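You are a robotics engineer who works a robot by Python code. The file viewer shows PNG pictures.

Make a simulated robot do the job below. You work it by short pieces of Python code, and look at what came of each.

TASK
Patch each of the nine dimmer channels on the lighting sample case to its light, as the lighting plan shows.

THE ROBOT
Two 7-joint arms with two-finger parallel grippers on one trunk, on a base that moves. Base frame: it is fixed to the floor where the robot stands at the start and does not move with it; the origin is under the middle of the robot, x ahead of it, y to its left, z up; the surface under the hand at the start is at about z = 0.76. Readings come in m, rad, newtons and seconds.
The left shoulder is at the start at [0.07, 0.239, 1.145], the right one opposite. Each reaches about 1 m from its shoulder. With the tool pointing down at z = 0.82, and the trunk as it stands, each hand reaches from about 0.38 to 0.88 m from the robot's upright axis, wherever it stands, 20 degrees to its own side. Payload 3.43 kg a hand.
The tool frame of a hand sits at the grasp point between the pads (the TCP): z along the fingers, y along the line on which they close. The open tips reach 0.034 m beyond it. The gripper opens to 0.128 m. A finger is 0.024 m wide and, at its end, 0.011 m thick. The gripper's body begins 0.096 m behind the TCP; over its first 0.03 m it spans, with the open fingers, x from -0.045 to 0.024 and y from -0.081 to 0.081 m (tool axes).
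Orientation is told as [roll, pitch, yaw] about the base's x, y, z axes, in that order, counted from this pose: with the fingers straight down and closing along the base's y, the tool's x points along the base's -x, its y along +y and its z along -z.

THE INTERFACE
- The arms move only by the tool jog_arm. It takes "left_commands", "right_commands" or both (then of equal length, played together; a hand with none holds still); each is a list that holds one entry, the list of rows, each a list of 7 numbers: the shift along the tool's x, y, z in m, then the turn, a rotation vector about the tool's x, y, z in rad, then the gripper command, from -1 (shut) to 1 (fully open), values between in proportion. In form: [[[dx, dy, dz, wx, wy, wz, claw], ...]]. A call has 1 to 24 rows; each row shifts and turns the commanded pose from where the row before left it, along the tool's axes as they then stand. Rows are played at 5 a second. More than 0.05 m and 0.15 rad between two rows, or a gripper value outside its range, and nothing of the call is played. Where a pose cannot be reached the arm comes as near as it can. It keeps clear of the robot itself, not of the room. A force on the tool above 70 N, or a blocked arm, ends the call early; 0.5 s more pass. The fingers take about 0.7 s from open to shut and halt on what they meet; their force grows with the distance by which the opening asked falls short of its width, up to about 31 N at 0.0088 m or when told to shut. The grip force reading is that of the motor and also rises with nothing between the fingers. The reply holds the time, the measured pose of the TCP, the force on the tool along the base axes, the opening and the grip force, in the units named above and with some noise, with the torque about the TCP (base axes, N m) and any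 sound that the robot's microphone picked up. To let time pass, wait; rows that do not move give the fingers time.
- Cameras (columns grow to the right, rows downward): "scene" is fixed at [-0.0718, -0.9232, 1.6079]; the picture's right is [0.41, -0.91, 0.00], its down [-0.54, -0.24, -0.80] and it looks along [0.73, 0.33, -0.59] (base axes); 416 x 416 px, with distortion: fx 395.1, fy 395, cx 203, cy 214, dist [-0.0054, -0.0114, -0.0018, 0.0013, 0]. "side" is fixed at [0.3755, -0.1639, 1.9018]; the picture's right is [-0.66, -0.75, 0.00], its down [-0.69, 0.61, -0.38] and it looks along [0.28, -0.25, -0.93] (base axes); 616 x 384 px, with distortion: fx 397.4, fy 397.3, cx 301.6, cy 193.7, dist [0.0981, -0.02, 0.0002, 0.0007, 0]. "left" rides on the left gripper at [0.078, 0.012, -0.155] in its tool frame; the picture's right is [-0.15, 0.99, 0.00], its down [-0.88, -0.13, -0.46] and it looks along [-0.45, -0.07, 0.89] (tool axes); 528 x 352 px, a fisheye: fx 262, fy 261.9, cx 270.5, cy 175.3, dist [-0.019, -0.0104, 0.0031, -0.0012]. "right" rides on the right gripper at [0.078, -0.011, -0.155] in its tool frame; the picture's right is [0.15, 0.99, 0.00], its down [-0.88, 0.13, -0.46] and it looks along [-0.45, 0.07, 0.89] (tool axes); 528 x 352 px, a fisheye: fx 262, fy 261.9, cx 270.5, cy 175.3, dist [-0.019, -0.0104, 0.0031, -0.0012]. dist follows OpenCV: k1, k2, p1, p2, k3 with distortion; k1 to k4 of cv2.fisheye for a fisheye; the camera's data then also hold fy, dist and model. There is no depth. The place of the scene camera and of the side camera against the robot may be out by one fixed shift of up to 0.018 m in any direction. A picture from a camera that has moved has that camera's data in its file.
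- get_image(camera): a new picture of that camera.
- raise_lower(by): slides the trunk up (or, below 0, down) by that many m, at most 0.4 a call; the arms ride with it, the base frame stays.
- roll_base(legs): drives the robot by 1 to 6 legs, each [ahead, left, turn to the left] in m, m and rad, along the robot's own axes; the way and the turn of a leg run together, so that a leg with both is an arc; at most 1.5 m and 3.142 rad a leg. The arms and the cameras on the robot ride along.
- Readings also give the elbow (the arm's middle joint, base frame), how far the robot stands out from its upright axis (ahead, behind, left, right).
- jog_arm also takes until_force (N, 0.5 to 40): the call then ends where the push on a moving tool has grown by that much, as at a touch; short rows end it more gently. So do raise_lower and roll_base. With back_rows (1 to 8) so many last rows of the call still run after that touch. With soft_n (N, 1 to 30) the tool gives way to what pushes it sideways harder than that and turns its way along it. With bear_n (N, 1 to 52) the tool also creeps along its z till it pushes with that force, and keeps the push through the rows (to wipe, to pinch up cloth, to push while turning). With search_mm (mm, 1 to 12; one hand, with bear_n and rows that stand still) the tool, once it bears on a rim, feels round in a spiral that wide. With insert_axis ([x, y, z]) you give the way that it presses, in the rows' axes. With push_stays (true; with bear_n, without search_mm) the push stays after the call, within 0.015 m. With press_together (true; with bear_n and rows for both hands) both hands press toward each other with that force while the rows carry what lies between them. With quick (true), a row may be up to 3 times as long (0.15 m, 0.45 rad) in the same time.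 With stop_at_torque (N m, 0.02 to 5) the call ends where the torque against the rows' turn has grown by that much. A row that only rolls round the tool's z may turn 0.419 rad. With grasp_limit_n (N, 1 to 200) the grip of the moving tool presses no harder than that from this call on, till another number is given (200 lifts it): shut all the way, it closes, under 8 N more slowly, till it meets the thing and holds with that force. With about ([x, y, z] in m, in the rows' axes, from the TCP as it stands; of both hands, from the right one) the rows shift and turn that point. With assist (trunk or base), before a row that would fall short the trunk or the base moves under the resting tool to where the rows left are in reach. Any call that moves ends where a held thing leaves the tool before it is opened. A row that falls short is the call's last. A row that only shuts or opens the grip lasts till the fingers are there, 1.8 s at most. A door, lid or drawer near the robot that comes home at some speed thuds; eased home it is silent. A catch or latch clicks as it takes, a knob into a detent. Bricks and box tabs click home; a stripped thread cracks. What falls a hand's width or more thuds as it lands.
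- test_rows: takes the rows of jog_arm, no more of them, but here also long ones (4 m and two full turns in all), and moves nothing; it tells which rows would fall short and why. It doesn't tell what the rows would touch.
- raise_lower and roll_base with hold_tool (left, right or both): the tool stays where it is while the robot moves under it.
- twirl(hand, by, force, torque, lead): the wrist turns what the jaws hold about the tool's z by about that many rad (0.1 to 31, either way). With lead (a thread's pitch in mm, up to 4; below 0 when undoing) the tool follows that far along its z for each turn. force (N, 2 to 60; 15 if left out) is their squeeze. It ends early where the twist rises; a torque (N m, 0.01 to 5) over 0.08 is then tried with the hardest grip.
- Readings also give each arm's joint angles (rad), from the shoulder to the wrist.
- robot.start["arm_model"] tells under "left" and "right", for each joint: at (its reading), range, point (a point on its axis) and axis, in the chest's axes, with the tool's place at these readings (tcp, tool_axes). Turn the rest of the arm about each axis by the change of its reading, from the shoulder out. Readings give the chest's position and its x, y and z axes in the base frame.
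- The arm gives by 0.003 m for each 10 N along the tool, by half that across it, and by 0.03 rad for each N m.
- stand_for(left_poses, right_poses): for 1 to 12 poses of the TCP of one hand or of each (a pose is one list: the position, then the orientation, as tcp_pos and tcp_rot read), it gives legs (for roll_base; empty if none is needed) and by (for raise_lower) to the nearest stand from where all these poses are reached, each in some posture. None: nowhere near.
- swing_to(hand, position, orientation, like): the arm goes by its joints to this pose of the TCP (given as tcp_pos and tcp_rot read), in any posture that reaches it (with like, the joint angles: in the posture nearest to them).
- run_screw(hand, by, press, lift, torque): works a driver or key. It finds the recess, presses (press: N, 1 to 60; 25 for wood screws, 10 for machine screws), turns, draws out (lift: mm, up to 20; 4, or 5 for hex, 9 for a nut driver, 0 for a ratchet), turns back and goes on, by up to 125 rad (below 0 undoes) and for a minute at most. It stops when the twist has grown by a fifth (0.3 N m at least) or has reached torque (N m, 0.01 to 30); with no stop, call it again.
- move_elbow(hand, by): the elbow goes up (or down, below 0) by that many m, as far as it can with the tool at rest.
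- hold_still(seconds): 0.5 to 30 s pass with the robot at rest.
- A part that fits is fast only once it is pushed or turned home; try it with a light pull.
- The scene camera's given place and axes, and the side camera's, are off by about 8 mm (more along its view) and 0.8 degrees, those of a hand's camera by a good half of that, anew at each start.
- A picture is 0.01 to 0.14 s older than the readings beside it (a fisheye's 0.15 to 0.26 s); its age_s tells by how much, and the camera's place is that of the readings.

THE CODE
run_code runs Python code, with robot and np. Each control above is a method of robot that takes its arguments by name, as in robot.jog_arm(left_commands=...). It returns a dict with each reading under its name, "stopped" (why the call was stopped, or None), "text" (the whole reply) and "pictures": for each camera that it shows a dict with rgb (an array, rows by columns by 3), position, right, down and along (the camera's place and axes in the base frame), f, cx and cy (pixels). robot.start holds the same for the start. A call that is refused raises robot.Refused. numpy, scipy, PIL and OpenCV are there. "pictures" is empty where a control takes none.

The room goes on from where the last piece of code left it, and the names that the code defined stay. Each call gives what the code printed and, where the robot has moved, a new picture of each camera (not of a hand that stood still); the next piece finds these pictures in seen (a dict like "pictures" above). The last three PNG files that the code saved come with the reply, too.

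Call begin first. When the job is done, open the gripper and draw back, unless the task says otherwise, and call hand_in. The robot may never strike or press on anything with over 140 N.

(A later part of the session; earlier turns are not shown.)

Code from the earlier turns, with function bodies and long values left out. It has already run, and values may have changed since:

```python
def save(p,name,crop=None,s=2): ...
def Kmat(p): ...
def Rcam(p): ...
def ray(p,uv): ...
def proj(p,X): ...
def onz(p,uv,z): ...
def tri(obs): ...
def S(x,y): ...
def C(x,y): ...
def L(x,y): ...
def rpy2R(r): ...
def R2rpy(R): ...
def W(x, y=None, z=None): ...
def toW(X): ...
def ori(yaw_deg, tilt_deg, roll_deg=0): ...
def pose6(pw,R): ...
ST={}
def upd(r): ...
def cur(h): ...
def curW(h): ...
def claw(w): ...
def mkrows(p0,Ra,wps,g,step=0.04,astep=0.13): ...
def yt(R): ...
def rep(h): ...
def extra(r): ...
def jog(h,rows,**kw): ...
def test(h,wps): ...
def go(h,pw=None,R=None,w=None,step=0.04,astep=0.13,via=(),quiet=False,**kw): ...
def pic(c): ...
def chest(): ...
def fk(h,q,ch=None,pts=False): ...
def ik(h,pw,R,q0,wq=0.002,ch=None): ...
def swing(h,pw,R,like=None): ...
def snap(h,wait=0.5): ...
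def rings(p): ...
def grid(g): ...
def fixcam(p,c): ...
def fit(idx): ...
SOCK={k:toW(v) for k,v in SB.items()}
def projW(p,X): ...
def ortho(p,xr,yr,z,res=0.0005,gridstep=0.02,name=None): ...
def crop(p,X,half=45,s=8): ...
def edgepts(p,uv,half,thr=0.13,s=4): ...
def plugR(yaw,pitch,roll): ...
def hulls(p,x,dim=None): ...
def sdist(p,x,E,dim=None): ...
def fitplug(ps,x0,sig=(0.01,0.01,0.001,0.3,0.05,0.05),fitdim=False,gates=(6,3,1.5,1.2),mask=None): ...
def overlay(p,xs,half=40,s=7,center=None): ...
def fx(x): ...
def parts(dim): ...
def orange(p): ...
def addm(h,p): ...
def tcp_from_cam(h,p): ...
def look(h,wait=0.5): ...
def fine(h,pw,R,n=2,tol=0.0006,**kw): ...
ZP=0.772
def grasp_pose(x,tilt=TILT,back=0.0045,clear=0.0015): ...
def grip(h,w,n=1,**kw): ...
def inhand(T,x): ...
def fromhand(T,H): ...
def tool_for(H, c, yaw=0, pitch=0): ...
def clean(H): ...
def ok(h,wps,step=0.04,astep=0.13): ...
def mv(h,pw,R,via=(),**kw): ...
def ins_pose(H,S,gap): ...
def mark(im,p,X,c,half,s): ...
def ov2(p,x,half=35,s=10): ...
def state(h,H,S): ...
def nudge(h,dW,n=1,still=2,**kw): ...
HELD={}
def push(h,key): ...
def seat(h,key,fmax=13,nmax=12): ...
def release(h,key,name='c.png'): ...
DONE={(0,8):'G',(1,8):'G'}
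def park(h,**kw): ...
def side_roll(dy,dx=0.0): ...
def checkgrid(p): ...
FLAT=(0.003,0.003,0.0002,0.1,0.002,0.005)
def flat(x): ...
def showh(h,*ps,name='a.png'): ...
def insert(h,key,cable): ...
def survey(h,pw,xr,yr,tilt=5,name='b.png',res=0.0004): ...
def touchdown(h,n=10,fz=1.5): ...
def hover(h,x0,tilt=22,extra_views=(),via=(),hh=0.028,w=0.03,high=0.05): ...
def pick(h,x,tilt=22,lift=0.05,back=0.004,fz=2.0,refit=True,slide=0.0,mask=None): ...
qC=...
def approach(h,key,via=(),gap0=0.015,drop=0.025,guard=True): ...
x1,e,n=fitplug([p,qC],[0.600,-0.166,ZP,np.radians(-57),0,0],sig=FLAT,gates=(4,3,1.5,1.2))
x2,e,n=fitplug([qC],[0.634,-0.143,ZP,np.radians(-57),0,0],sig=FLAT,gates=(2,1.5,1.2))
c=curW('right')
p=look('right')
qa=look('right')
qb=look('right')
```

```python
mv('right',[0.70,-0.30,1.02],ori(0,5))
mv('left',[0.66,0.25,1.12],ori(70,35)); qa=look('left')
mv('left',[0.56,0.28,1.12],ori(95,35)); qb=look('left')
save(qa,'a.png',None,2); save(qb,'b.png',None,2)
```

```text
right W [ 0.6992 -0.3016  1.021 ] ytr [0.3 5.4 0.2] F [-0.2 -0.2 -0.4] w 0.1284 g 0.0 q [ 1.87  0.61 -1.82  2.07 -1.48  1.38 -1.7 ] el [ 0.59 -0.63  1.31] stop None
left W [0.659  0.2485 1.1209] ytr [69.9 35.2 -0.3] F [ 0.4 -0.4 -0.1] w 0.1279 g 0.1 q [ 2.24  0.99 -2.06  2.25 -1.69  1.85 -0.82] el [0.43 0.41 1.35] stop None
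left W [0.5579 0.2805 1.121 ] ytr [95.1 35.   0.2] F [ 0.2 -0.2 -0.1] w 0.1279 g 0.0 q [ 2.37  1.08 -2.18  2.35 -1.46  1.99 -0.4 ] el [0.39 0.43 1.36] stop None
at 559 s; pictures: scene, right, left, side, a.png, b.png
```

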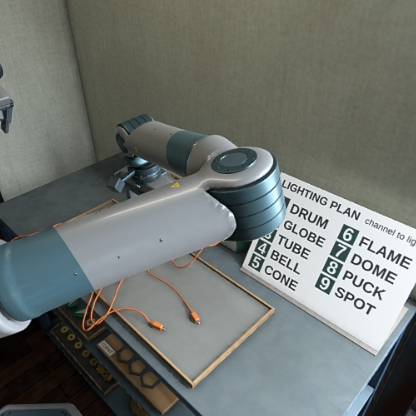

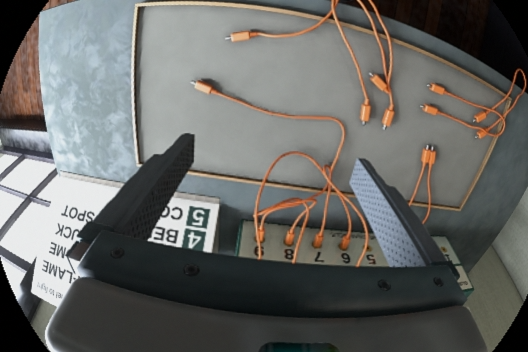

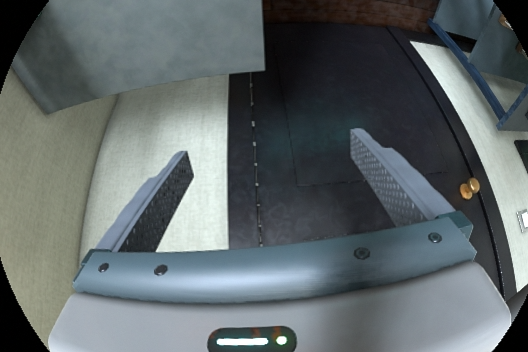

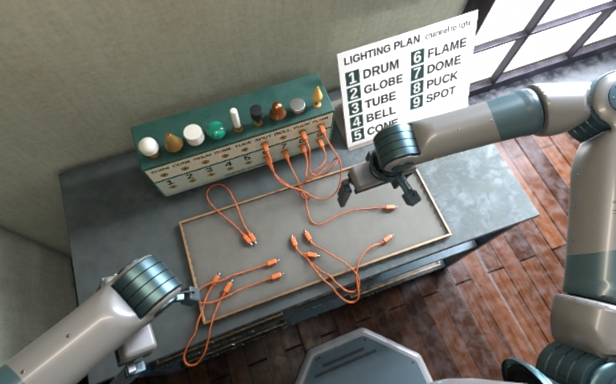

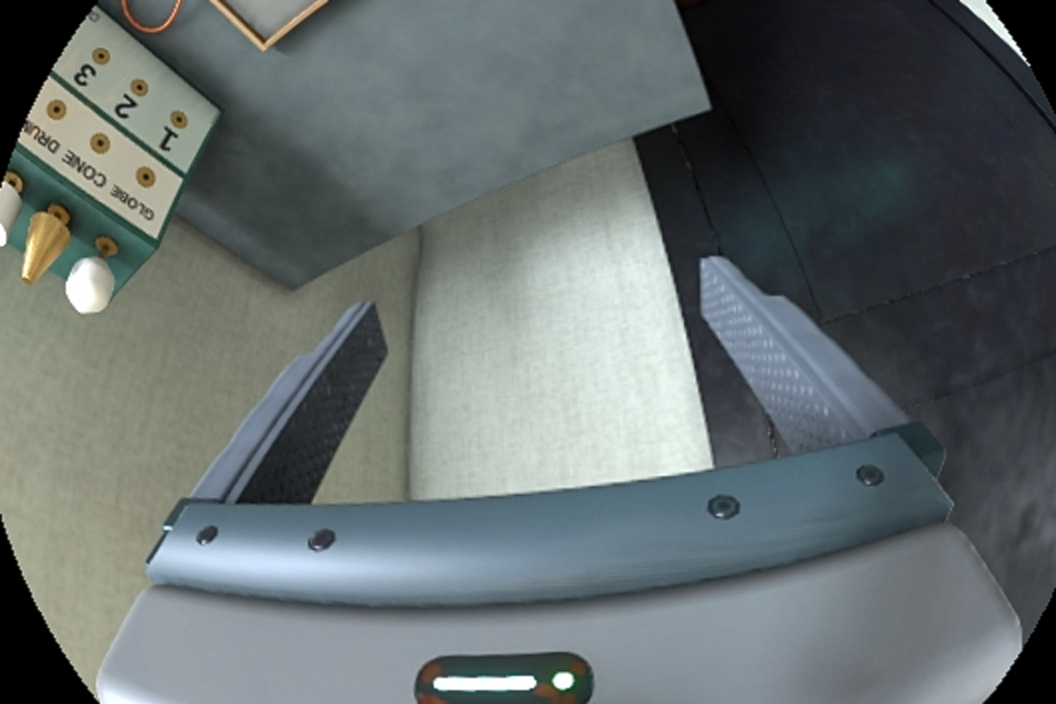

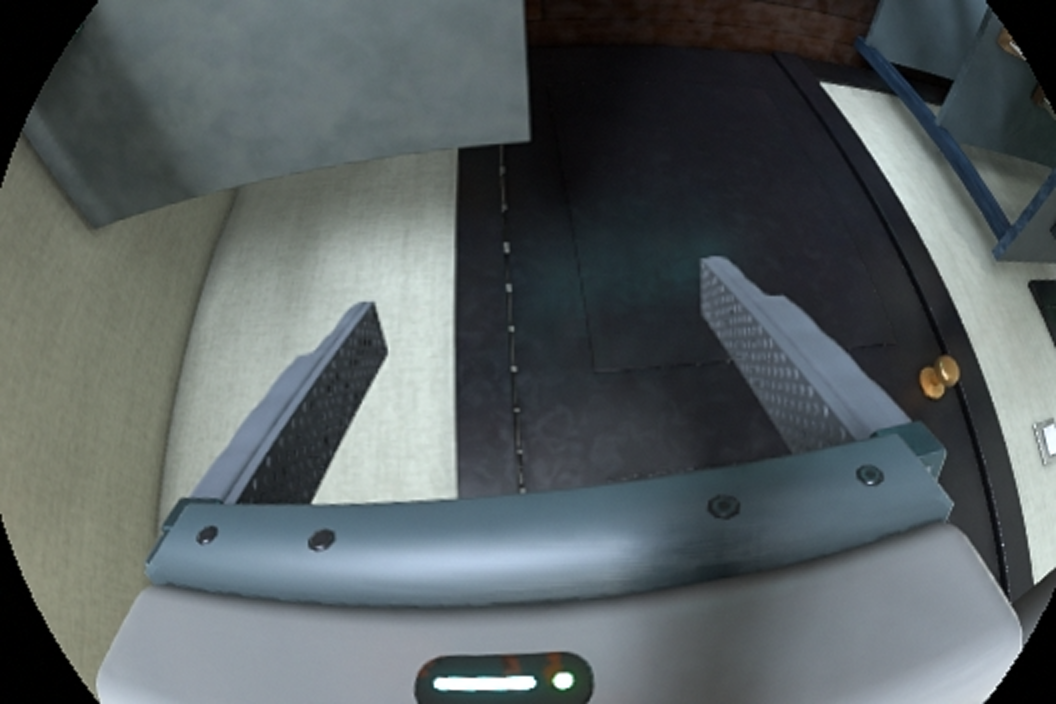

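```python
for uv in [(280,22),(330,23),(385,26),(425,30)]: print(toW(onz(qb,uv,0.0)))
X,e=tri([(qa,np.array([827,321])/2),(qb,np.array([595,372])/2)]); print(toW(X),e)
X,e=tri([(qa,np.array([710,107])/2),(qb,np.array([529,140])/2)]); print(toW(X),e)
r=toW(ray(qb,(470,187))); o=toW(qb['position']); print('knob',[o+r*(y-o[1])/r[1] for y in(0.62,0.68)])
```

```text
[0.4256 0.7724 0.    ]
[0.1665 0.7793 0.    ]
[-0.1529  0.7704  0.    ]
[-0.4286  0.7532  0.    ]
[0.4883 0.6761 0.9454] [np.float64(0.1), np.float64(0.1)]
[0.5437 0.4939 0.7479] [np.float64(0.2), np.float64(0.2)]
knob [array([0.0389, 0.62  , 1.0252]), array([-0.025 ,  0.68  ,  1.0032])]
at 559 s; pictures: none, as the robot has not moved
```

```python
mv('left',[0.86,0.20,1.16],ori(0,10),via=[([0.70,0.24,1.14],ori(40,20))])
print(ST['stands out'])
side_roll(0.16,0.02); rep('left'); rep('right'); print(ST['stands out'])
mv('right',[0.82,-0.02,0.97],ori(0,30)); p=look('right'); checkgrid(p)
mv('right',[0.80,0.02,0.90],ori(-30,0)); qA=look('right')
ortho(qA,(0.68,0.98),(-0.14,0.18),ZP,0.0003,0.02,'a.png');
```

```text
left W [0.8563 0.1982 1.1615] ytr [-0.1  9.9  0.1] F [-1.2 -0.2  0.1] w 0.1279 g 0.0 q [ 2.08  0.79 -1.9   1.42 -1.33  1.52 -2.58] el [0.51 0.35 1.35] stop None
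[0.727, 0.299, 0.605, 0.533]
base [ 0.1814 -0.0138  0.    ] 0.9166311009699644 None
left W [0.8767 0.3601 1.1613] ytr [-0.1 10.1  0.2] F [-0.9 -1.6  0.8] w 0.1279 g 0.1 q [ 2.08  0.79 -1.9   1.42 -1.33  1.52 -2.58] el [0.53 0.51 1.36] stop None
right W [ 0.72   -0.1407  1.0213] ytr [0.2 5.4 0.2] F [-0.   0.1 -0.3] w 0.1284 g 0.1 q [ 1.88  0.61 -1.81  2.07 -1.48  1.38 -1.7 ] el [ 0.62 -0.47  1.31] stop None
[0.727, 0.299, 0.604, 0.533]
right W [ 0.8194 -0.0204  0.9703] ytr [-0.1 29.8  0. ] F [-0.2 -0.6  0. ] w 0.1284 g 0.1 q [ 1.77  0.3  -1.9   1.91 -2.02  1.31 -1.39] el [ 0.67 -0.34  1.28] stop None
grid check n 9 dy,dz mm [-1.3  1.3]
right W [0.8004 0.019  0.9007] ytr [-30.    0.2  -0.1] F [ 0.9 -0.7 -0.1] w 0.1284 g 0.2 q [ 1.59  0.18 -1.78  1.5  -1.55  1.37 -1.29] el [ 0.68 -0.29  1.2 ] stop None
at 569 s; pictures: scene, right, left, side, a.png
```

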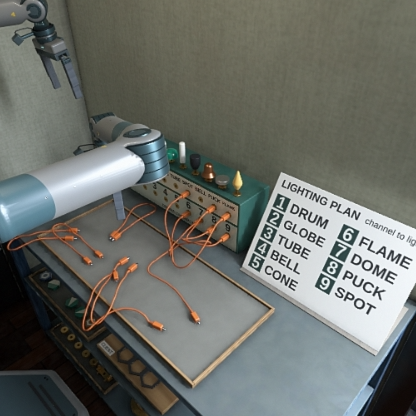

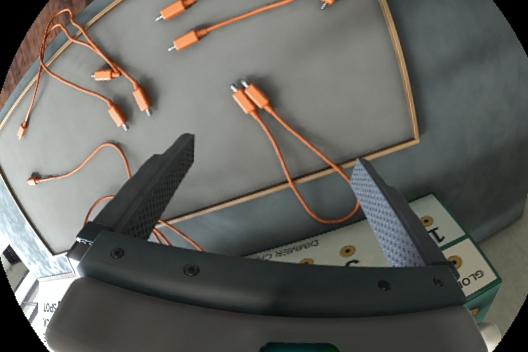

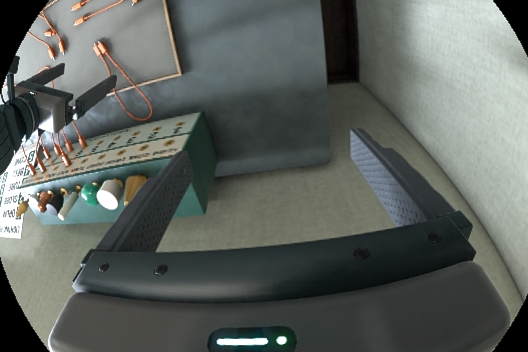

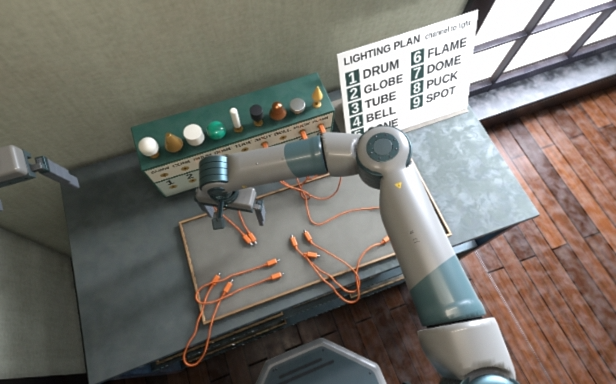

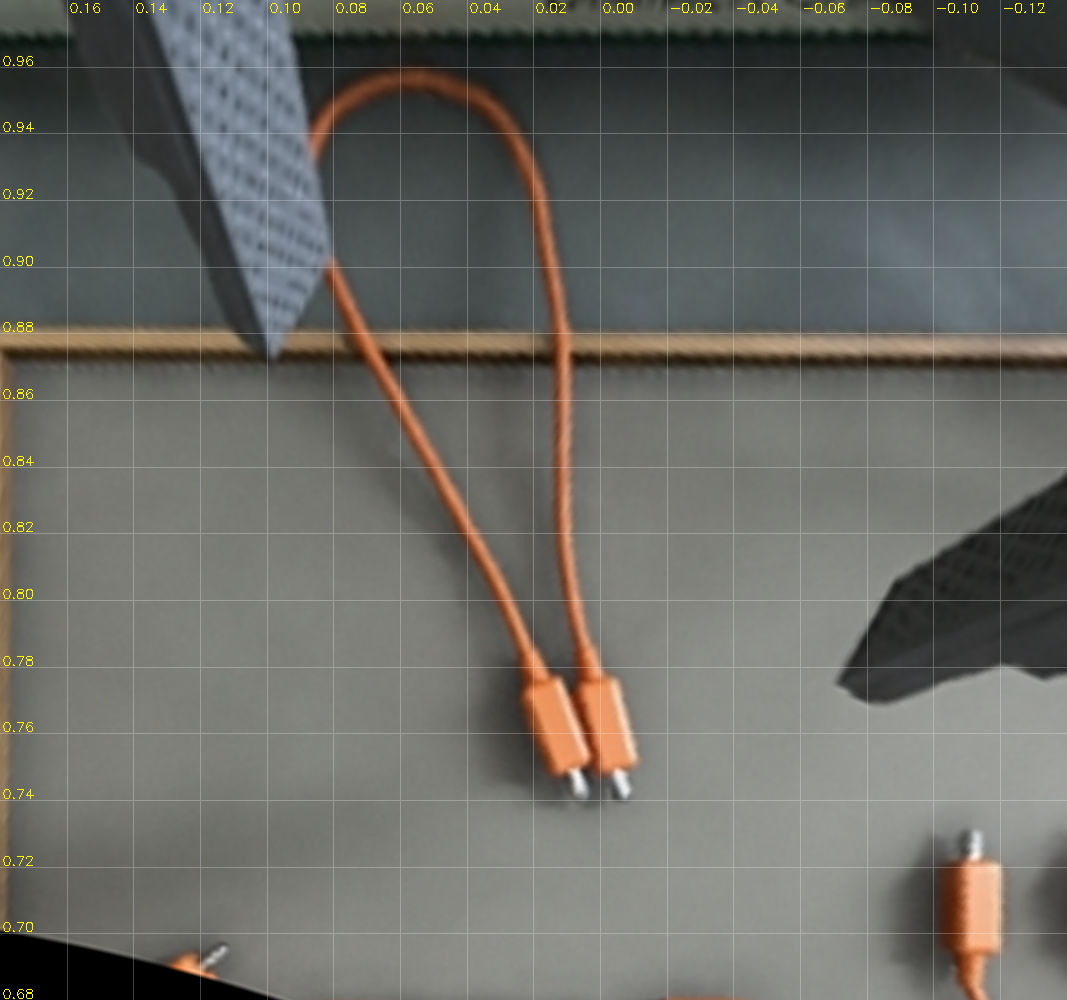

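```python
mv('right',[0.830,0.0105,0.815],ori(0,0),via=[([0.83,0.0105,0.87],ori(0,0))],w=0.015,step=0.02); p=fine('right',np.array([0.830,0.0105,0.815]),ori(0,0),n=1)
go('right',[0.830,0.0105,0.805],ori(0,0),step=0.004,until_force=4); touchdown('right')
grip('right',0); rep('right')
go('right',curW('right')+[0,0,0.004],quiet=True)
mv('right',[0.825,-0.028,0.804],ori(52,0),step=0.008,astep=0.08)
grip('right',0.016)
go('right',curW('right')+[0,0,0.06],step=0.015)
mv('right',[0.79,-0.02,0.90],ori(-40,0),w=0.10); qA=look('right')
ortho(qA,(0.68,0.98),(-0.16,0.16),ZP,0.0003,0.02,'a.png');
```

```text
right W [0.8307 0.0088 0.8142] ytr [ 0.2 -0.1  0.2] F [-0.4 -0.4 -0.5] w 0.015 g 0.1 q [ 1.46  0.16 -1.82  1.33 -1.62  1.28 -1.93] el [ 0.68 -0.28  1.15] stop None
right W [0.8296 0.0097 0.8069] ytr [ 0.2 -0.1  0.1] F [0.  0.8 0.6] w 0.015 g 0.1 q [ 1.44  0.15 -1.82  1.32 -1.63  1.28 -1.94] el [ 0.68 -0.28  1.14] stop None
right W [0.831  0.0114 0.8009] ytr [0.2 0.1 0. ] F [-0.9 -1.5  3. ] w 0.015 g 0.5 q [ 1.44  0.15 -1.82  1.31 -1.63  1.27 -1.94] el [ 0.68 -0.28  1.14] stop None
right W [0.831  0.0112 0.8009] ytr [0.2 0.1 0. ] F [0.7 0.8 3.6] w 0.0025 g 31.1 q [ 1.44  0.15 -1.82  1.31 -1.64  1.27 -1.94] el [ 0.68 -0.28  1.14] stop None
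right W [ 0.8238 -0.0253  0.806 ] ytr [52.1 -0.2  0.1] F [ 0.1 -0.1  0.6] w 0.0025 g 30.6 q [ 1.47  0.23 -1.86  1.4  -1.62  1.25 -2.84] el [ 0.67 -0.31  1.15] stop None
right W [ 0.8229 -0.0263  0.8646] ytr [52.2 -0.2  0.1] F [-0.4  0.5 -0.2] w 0.0159 g 0.1 q [ 1.55  0.25 -1.82  1.46 -1.57  1.32 -2.82] el [ 0.68 -0.32  1.19] stop None
right W [ 0.7901 -0.0201  0.9003] ytr [-40.2   0.2   0.1] F [ 0.6 -0.6  0.1] w 0.1004 g 0.1 q [ 1.61  0.28 -1.8   1.61 -1.55  1.34 -1.1 ] el [ 0.68 -0.33  1.21] stop None
at 589 s; pictures: scene, right, side, a.png
```

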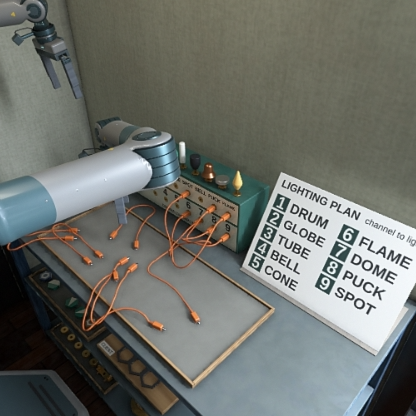

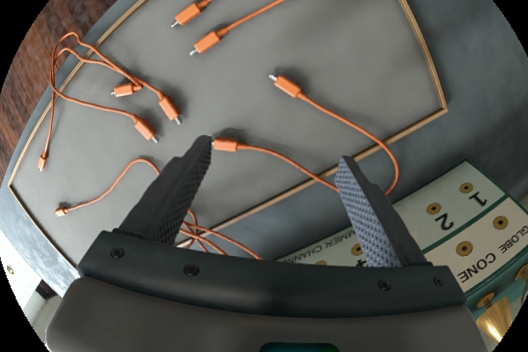

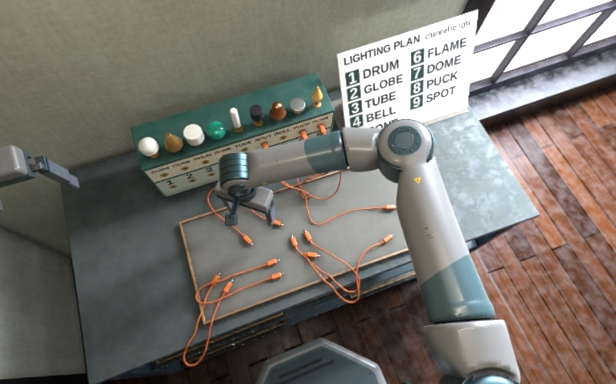

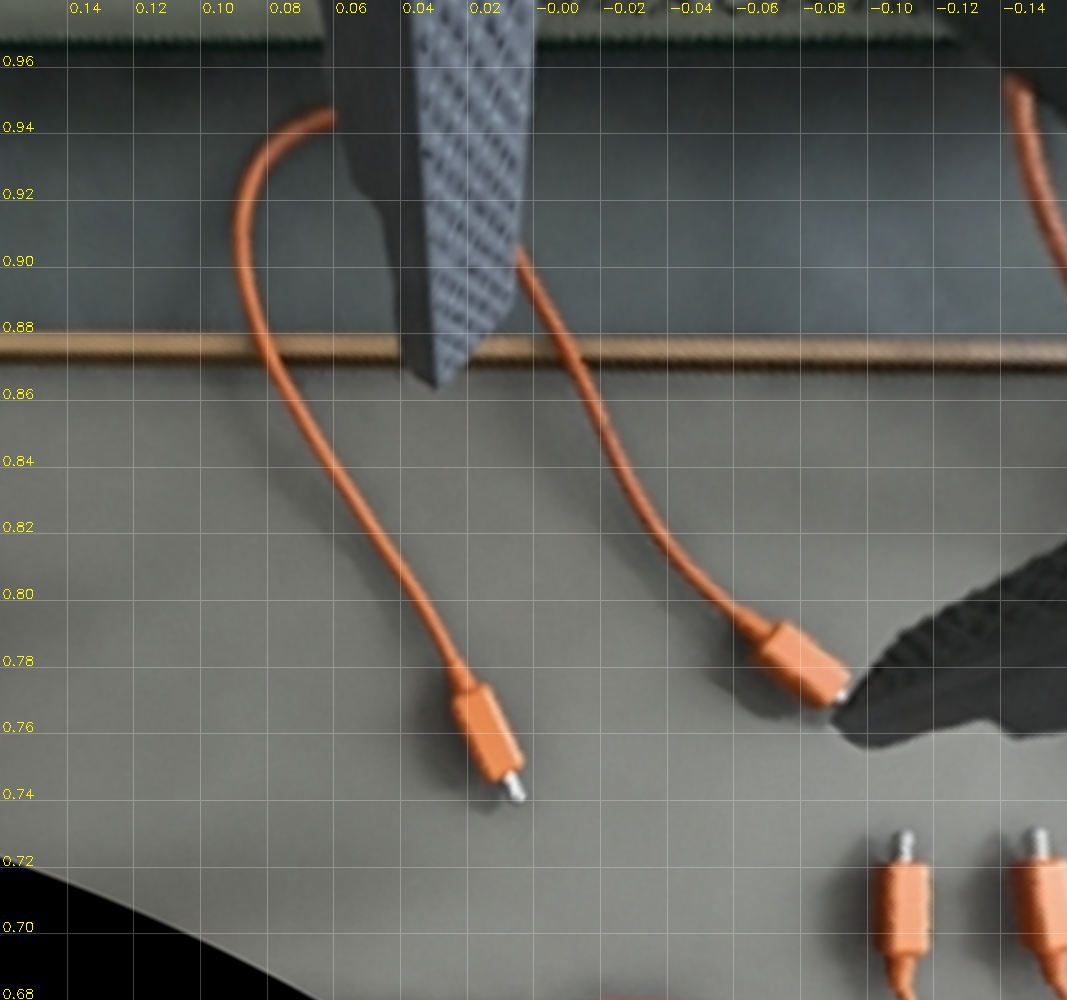

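```python
x=hover('right',[0.781,-0.081,-128],extra_views=[qA],via=[([0.78,-0.04,0.90],ori(-100,10))])
```

```text
right W [ 0.7915 -0.0675  0.8327] ytr [-128.3   21.7   -0.1] F [-0.2 -0.5 -0.5] w 0.0303 g 0.2 q [ 1.54  0.14 -1.95  1.29 -1.4   1.56  0.24] el [ 0.69 -0.27  1.18] stop None
rear view [ 0.7805 -0.0788  0.772 ] ypr [-130.7    0.     0. ] 0.51 [153]
all views [ 0.7805 -0.0787  0.7725] ypr [-130.4   -0.9    7.9] 0.48 [167, 145]
at 593 s; pictures: scene, right, side, a.png
```

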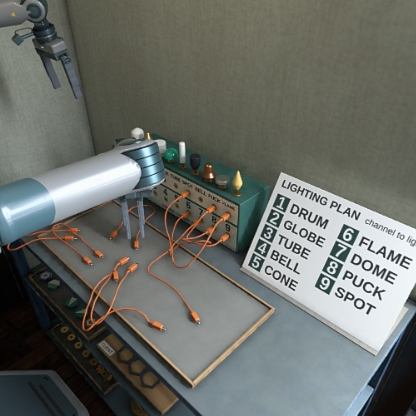

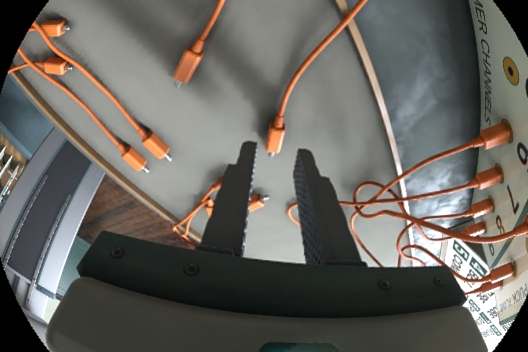

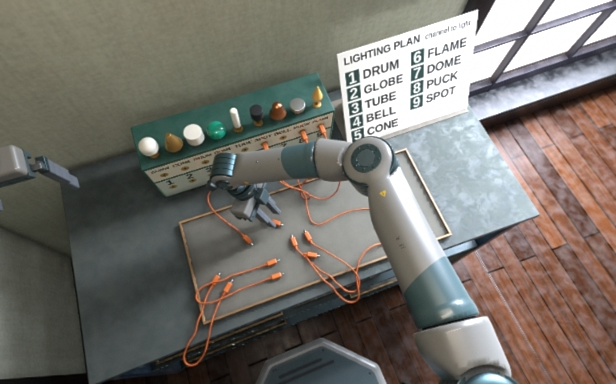

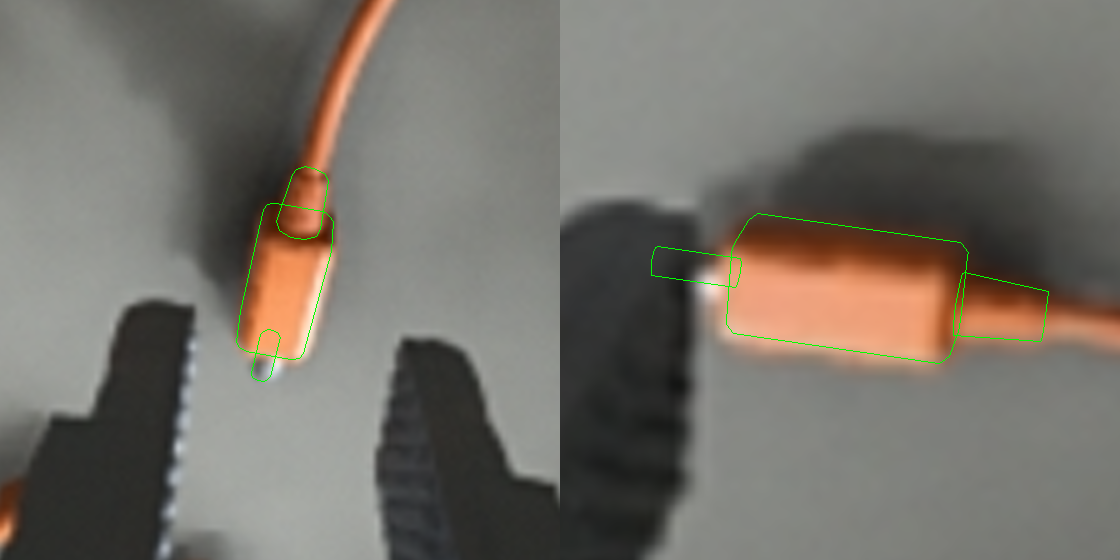

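```python
H=pick('right',x)
ph=approach('right',(0,4),via=[tool_for(H,[0.81,-0.07,0.88],-70),tool_for(H,[0.88,-0.04,0.88],-10)]); showh('right',ph)
```

```text
right W [ 0.7892 -0.0682  0.8037] ytr [-130.6   22.1    0.1] F [ 0.6 -0.5  5.2] w 0.0302 g 0.0 q [ 1.5   0.13 -1.97  1.25 -1.41  1.53  0.26] el [ 0.68 -0.27  1.15] stop None
  steps 5 z over nominal mm 1.7
  low view [ 0.7805 -0.0797  0.7737] ypr [-130.1   -0.     0. ] 0.37 [155]
  in hand [-0.0021  0.0008  0.0333]
right W [ 0.789  -0.0679  0.8037] ytr [-130.5   22.1    0.1] F [0.3 0.7 4.3] w 0.0119 g 31.0 q [ 1.5   0.13 -1.97  1.25 -1.41  1.53  0.26] el [ 0.68 -0.27  1.16] stop None
right W [ 0.7905 -0.0672  0.8496] ytr [-130.7   22.     0.1] F [ 0.5 -0.2  0.1] w 0.0119 g 30.7 q [ 1.56  0.15 -1.94  1.3  -1.37  1.58  0.28] el [ 0.68 -0.28  1.19] stop None
right W [ 0.9323 -0.0013  0.8439] ytr [-0.2 22.1 -0.2] F [ 0.4 -0.3 -0.2] w 0.0119 g 30.9 q [ 1.58  0.14 -1.99  1.31 -1.86  1.05 -1.8 ] el [ 0.68 -0.28  1.19] stop None
grid check n 5 dy,dz mm [ 0.8 -0.8]
   tip-socket mm [-5.   1.8 -0.7]
at 615 s; pictures: scene, right, side, b.png, a.png
```

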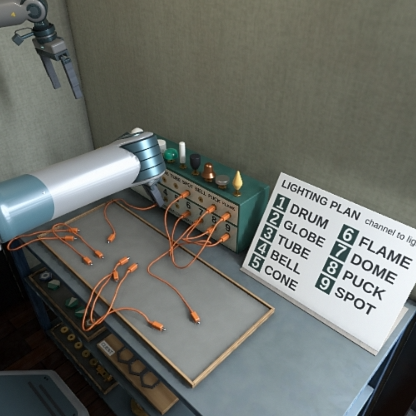

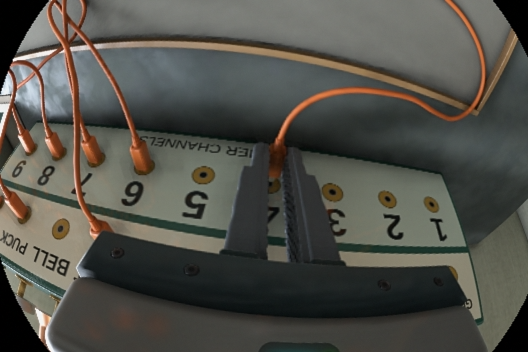

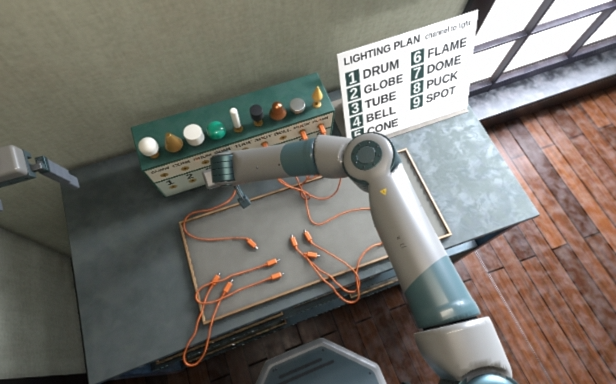

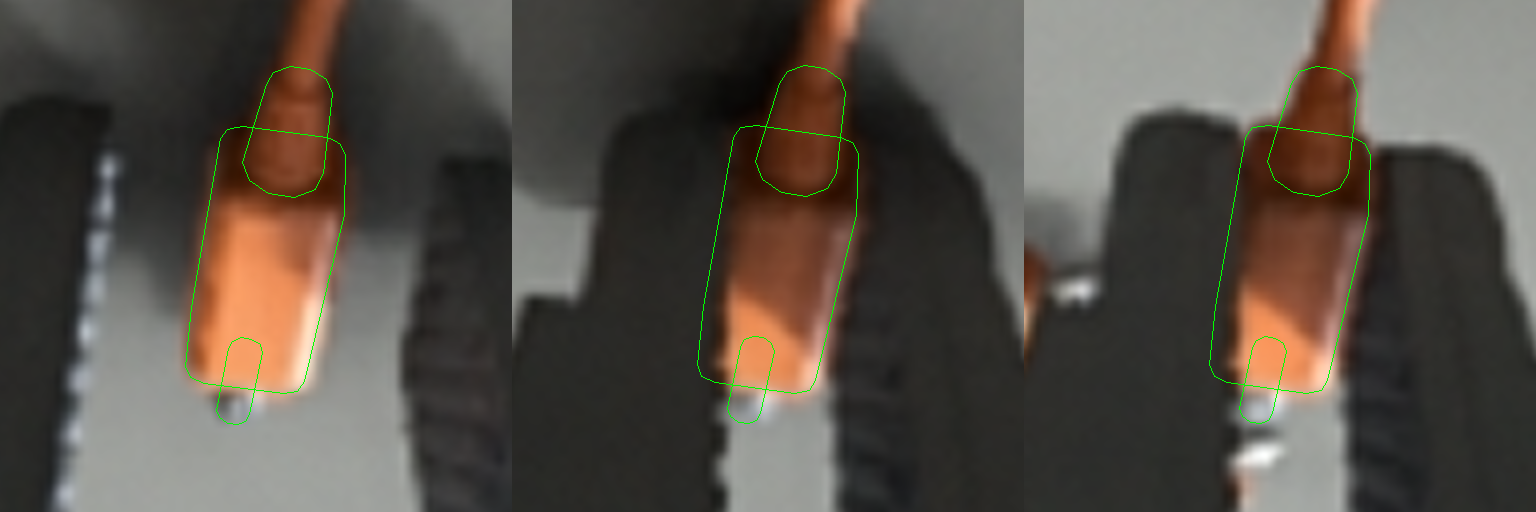

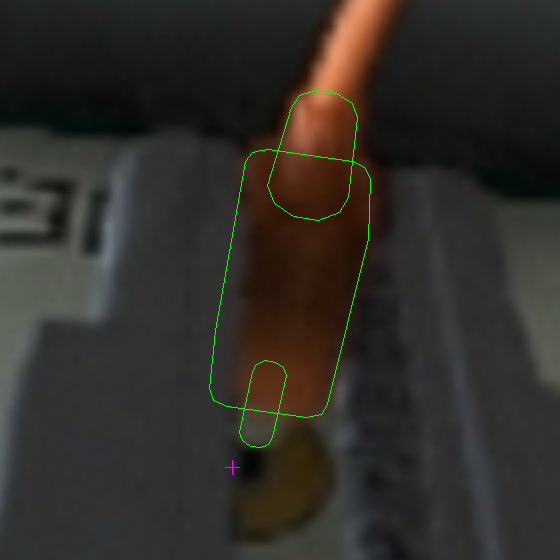

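```python
def gridoff(p):
    d=rings(p); out=[]
    for k,X in SOCK.items():
        if k in DONE or not len(d): continue
        uv=projW(p,X); e=np.linalg.norm(d[:,:2]-uv,axis=1); j=e.argmin()
        if e[j]<6:
            r=toW(ray(p,d[j,:2])); o=toW(p['position']); out.append((o+r*(X[0]-o[0])/r[0]-X))
    return (np.median(out,0) if out else None),len(out)
def trim(h,key,ph):
    g,n=gridoff(ph)
    if n<2: return
    x=fromhand(ph['T'],HELD[h]); e=x[:3]+plugR(*x[3:6])[:,0]*0.023-SOCK[key]-g
    c=np.clip((np.array([0,0.0002,-0.0009])-e)*[0,1,1],-0.0015,0.0015); print('   trim mm',np.round(c*1000,1))
    if np.abs(c).max()>0.0004: nudge(h,c,still=0)
trim('right',(0,4),ph)
if insert('right',(0,4),'A'):
    q=survey('right',[0.76,0.0,0.97],(0.55,1.0),(-0.32,0.26))
```

```text
trim mm [ 0.  -0.8 -0.9]
  >> stopped in row 5 (right hand): the force on the tool changed by as much as was asked; the commanded pose now lies on the row's line, as far along as the tool got
   tip-socket mm [ 0.5 -0.6 -1. ] F [-3.6 -0.8  4.6] Tq [-0.09 -0.09 -0.06] w 0.0119
ON THE RIM?
at 618 s; pictures: scene, right, side, a.png
```

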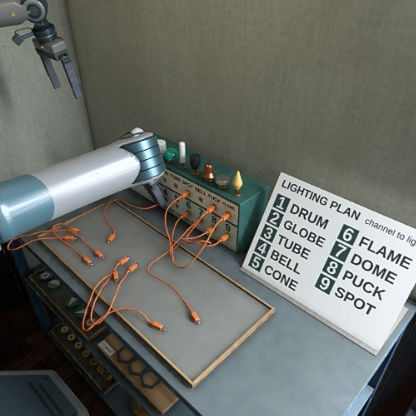

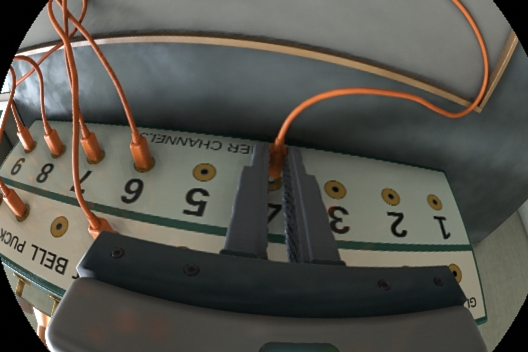

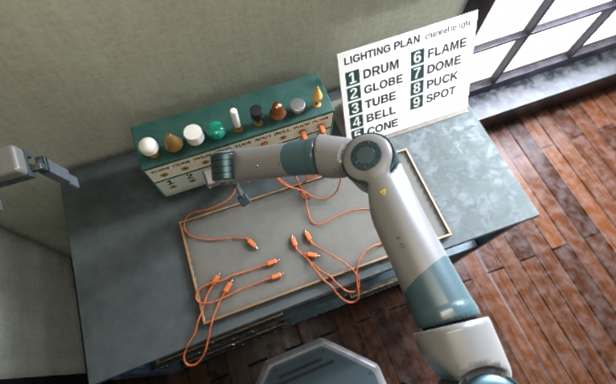

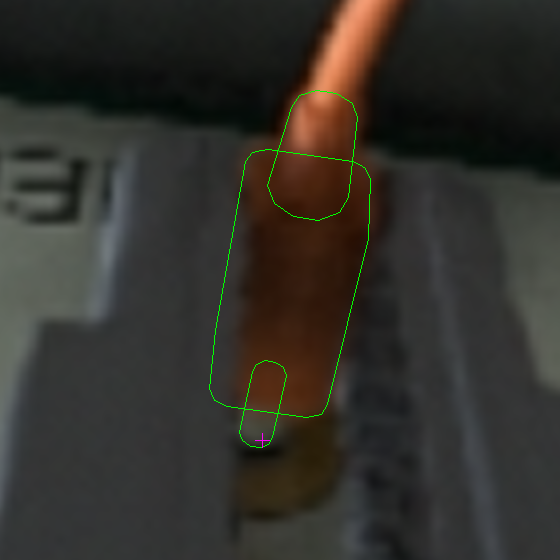

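```python
nudge('right',[-0.004,0,0.0013],n=2)
if insert('right',(0,4),'A'):
    q=survey('right',[0.76,0.0,0.97],(0.55,1.0),(-0.32,0.26))
```

```text
>> stopped in row 6 (right hand): the force on the tool changed by as much as was asked; the commanded pose now lies on the row's line, as far along as the tool got
   tip-socket mm [ 3.8 -0.5  0.1] F [ 1.5  2.  -1.2] Tq [ 0.05 -0.01  0.05] w 0.0119
   tip-socket mm [ 4.1 -1.8  0. ] F [-0.7 -0.9 -0.6] Tq [ 0.02  0.02 -0.01] w 0.0119
   tip-socket mm [ 3.8 -1.8 -0.5] F [-5.5  0.2  0.4] Tq [-0.01  0.15 -0.01] w 0.0119
   tip-socket mm [ 4.8 -0.9 -1.1] F [-7.8 -1.5  1.5] Tq [-0.07  0.11 -0.03] w 0.0119
   tip-socket mm [ 5.9 -0.3 -0.6] F [-9.9 -0.7  1.7] Tq [-0.04  0.23 -0.06] w 0.0119
  >> heard: snap
   tip-socket mm [ 8.7 -1.2 -0. ] F [-7.  -1.5  2.7] Tq [-0.06  0.19 -0.02] w 0.0119
   tip-socket mm [ 8.7 -0.7 -0.1] F [-8.7 -0.2 -0.5] Tq [ 0.01  0.25 -0.04] w 0.0119
   tip-socket mm [ 9.8 -0.7  0.3] F [-9.5  0.   0.3] Tq [0.01 0.28 0.02] w 0.0119
   tip-socket mm [ 9.3 -0.8 -0.5] F [-12.6  -0.7   1.2] Tq [-0.01  0.28  0.  ] w 0.0118
   tip-socket mm [ 9.8 -0.8 -1.1] F [-14.4  -1.6   0.9] Tq [ 0.02  0.32 -0.03] w 0.0118
  seated plug [ 1.5 -1.1  0. ] [-0.8  4.3 -4. ] 0.28
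right W [ 0.759  -0.0015  0.9721] ytr [0.  4.9 0. ] F [ 0.8 -0.1  0.3] w 0.1276 g 0.1 q [ 1.79  0.26 -1.83  1.77 -1.49  1.32 -1.64] el [ 0.67 -0.33  1.28] stop None
at 639 s; pictures: scene, right, side, c.png, b.png
```

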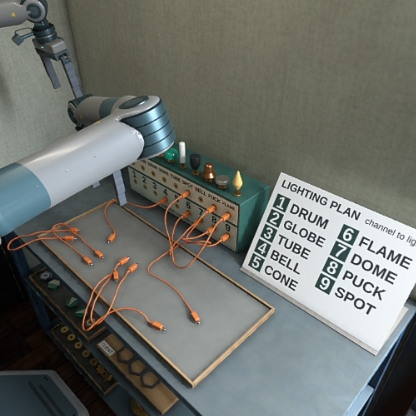

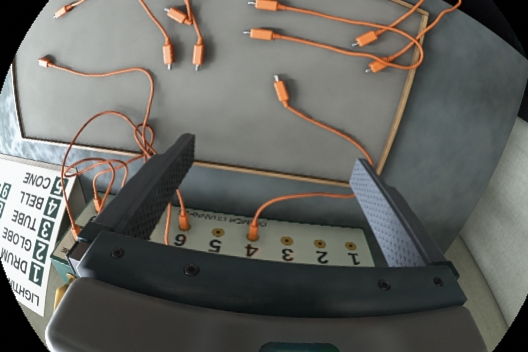

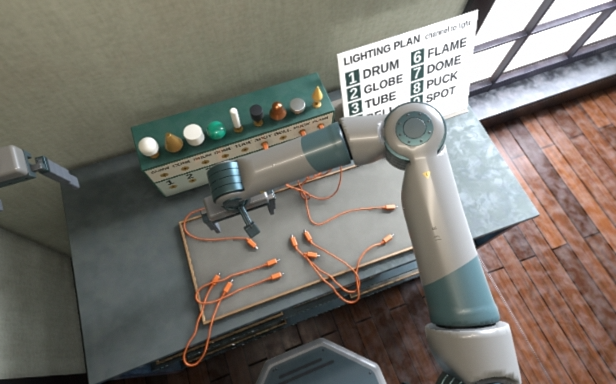

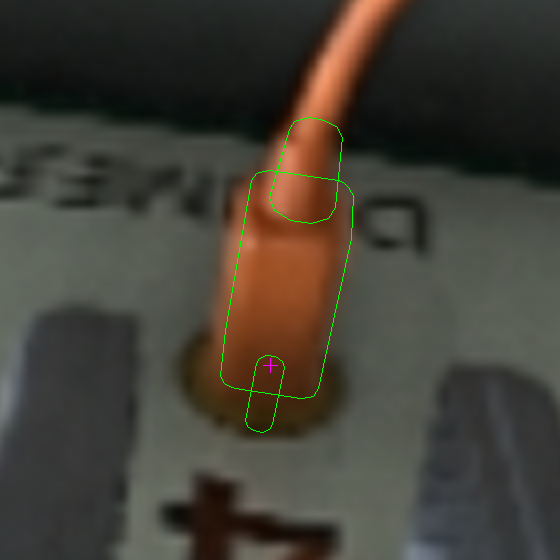

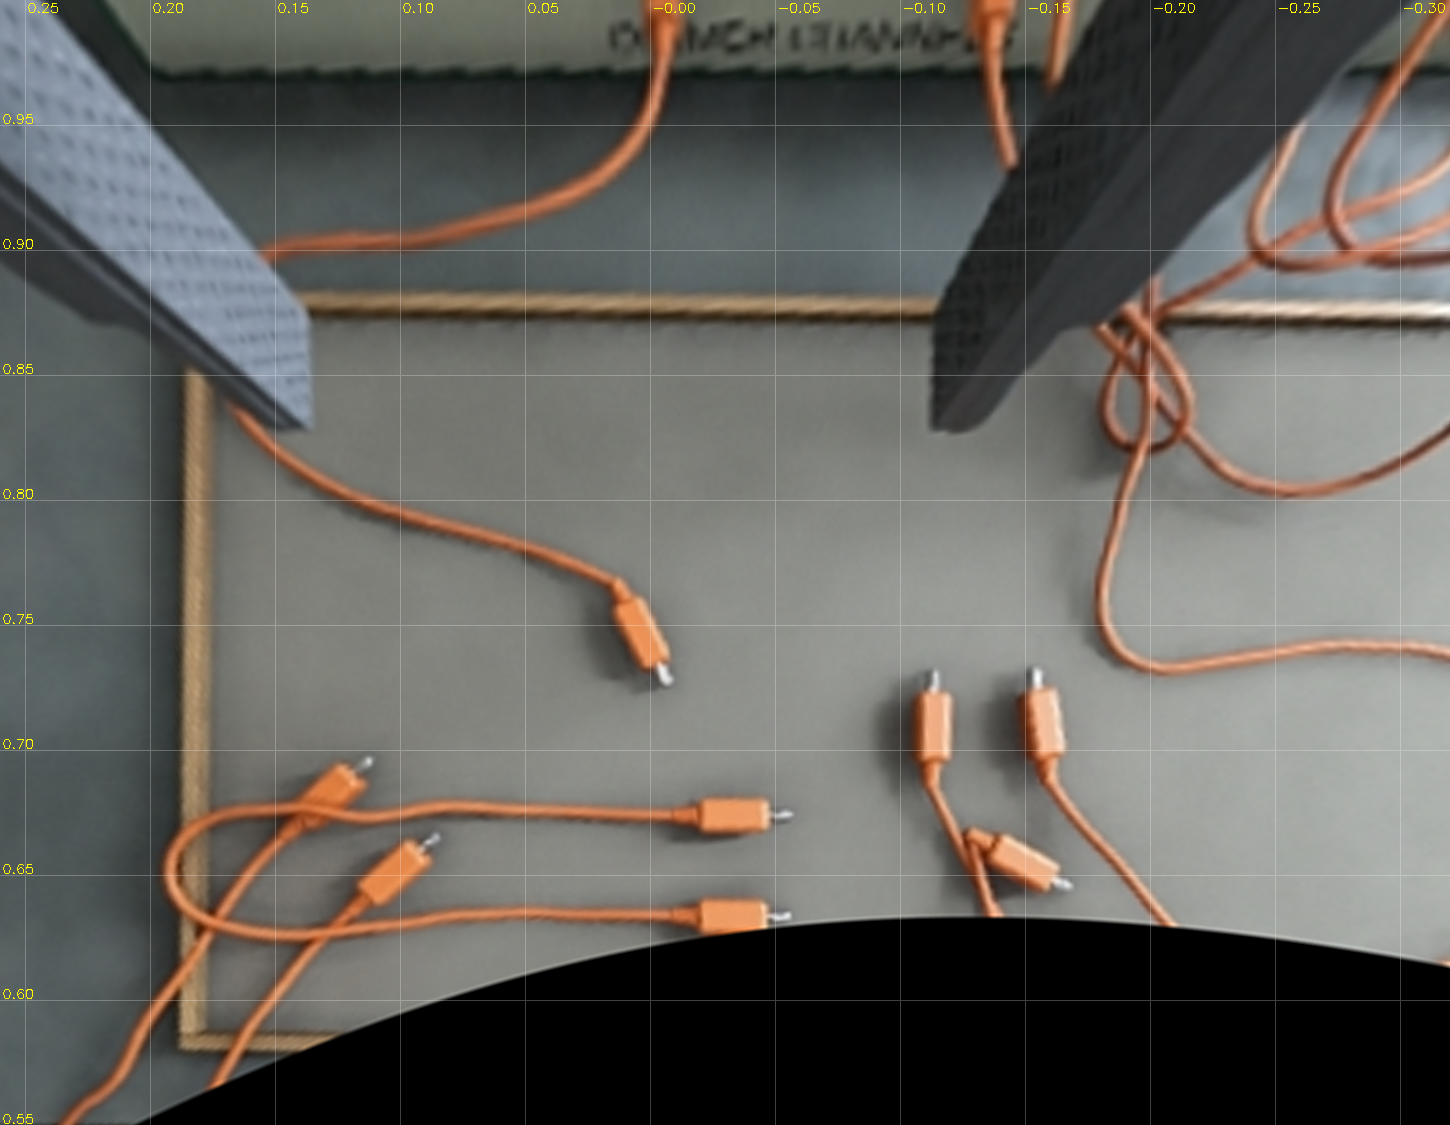

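```python
def trim(h,key,ph):
    g,n=gridoff(ph)
    if n<2: return
    x=fromhand(ph['T'],HELD[h]); e=x[:3]+plugR(*x[3:6])[:,0]*0.023-SOCK[key]-g
    c=np.clip((np.array([0,0.0002,-0.0004])-e)*[0,1,1],-0.0012,0.0012); print('   trim mm',np.round(c*1000,1))
    if np.abs(c).max()>0.0004: nudge(h,c,still=0)
x=hover('right',[0.747,0.003,-152],extra_views=[q],via=[([0.76,0.0,0.93],ori(-100,10))])
```

```text
right W [0.7615 0.0124 0.8295] ytr [-151.8   22.    -0.2] F [-0.5 -0.5 -0.6] w 0.0299 g 0.1 q [ 1.57  0.   -2.05  1.2  -1.14  1.43  0.61] el [ 0.68 -0.22  1.19] stop None
rear view [0.7437 0.0052 0.772 ] ypr [-153.8    0.    -0.1] 0.37 [167]
all views [0.7446 0.0056 0.773 ] ypr [-154.     1.4   -3.5] 0.5 [168, 45]
at 645 s; pictures: scene, right, side, a.png
```

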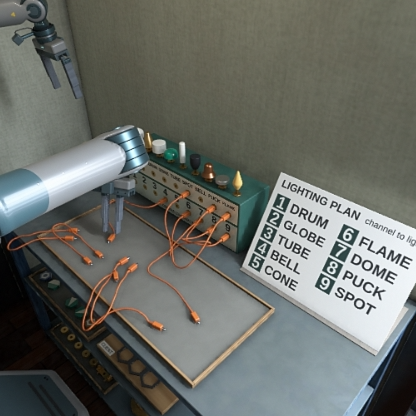

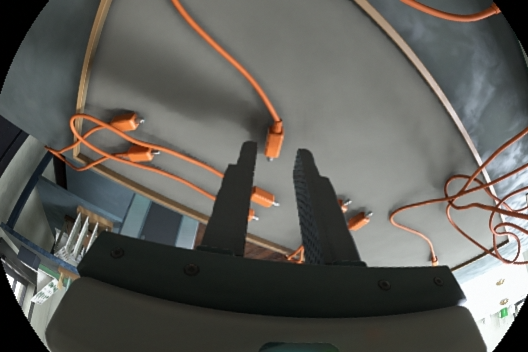

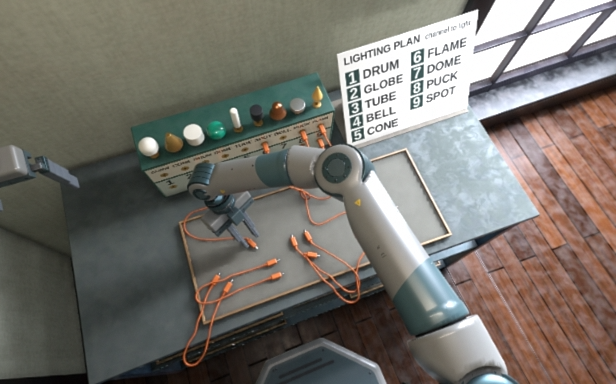

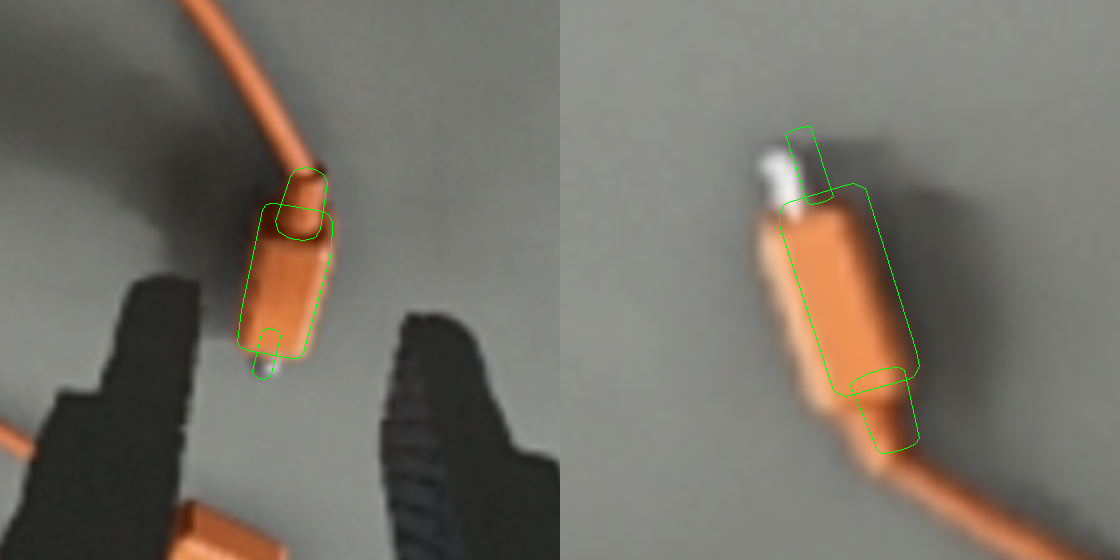

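```python
H=pick('right',x)
ph=approach('right',(1,7),via=[tool_for(H,[0.77,-0.05,0.90],-90),tool_for(H,[0.83,-0.14,0.96],-20),tool_for(H,[0.925,-0.174,0.955],0)]); showh('right',ph)
```

```text
right W [0.7553 0.012  0.8023] ytr [-153.5   22.1    0.2] F [-0.4 -0.7  3.9] w 0.0298 g 0.0 q [ 1.53  0.   -2.06  1.19 -1.16  1.4   0.63] el [ 0.68 -0.21  1.17] stop None
  steps 2 z over nominal mm 0.2
  low view [0.7444 0.0056 0.7722] ypr [-153.   -0.    0.] 0.38 [181]
  in hand [-0.0004  0.0008  0.0326]
right W [0.7573 0.0124 0.8026] ytr [-153.4   21.7   -0. ] F [-0.9  1.   2.7] w 0.0116 g 31.3 q [ 1.54  0.   -2.06  1.19 -1.17  1.4   0.64] el [ 0.68 -0.22  1.17] stop None
right W [0.7559 0.0106 0.8521] ytr [-153.1   22.3    0.2] F [-0.6  0.3 -0.2] w 0.0116 g 30.8 q [ 1.61  0.02 -2.03  1.24 -1.13  1.45  0.65] el [ 0.68 -0.23  1.21] stop None
right W [ 0.9347 -0.174   0.923 ] ytr [ 0.  22.2 -0.2] F [-0.2 -0.2 -0.5] w 0.0116 g 30.9 q [ 1.78  0.49 -2.06  1.56 -1.77  1.01 -1.95] el [ 0.65 -0.42  1.26] stop None
grid check n 4 dy,dz mm [-0.3 -0.2]
   tip-socket mm [-4.4  0.2 -1.6]
at 673 s; pictures: scene, right, side, b.png, a.png
```

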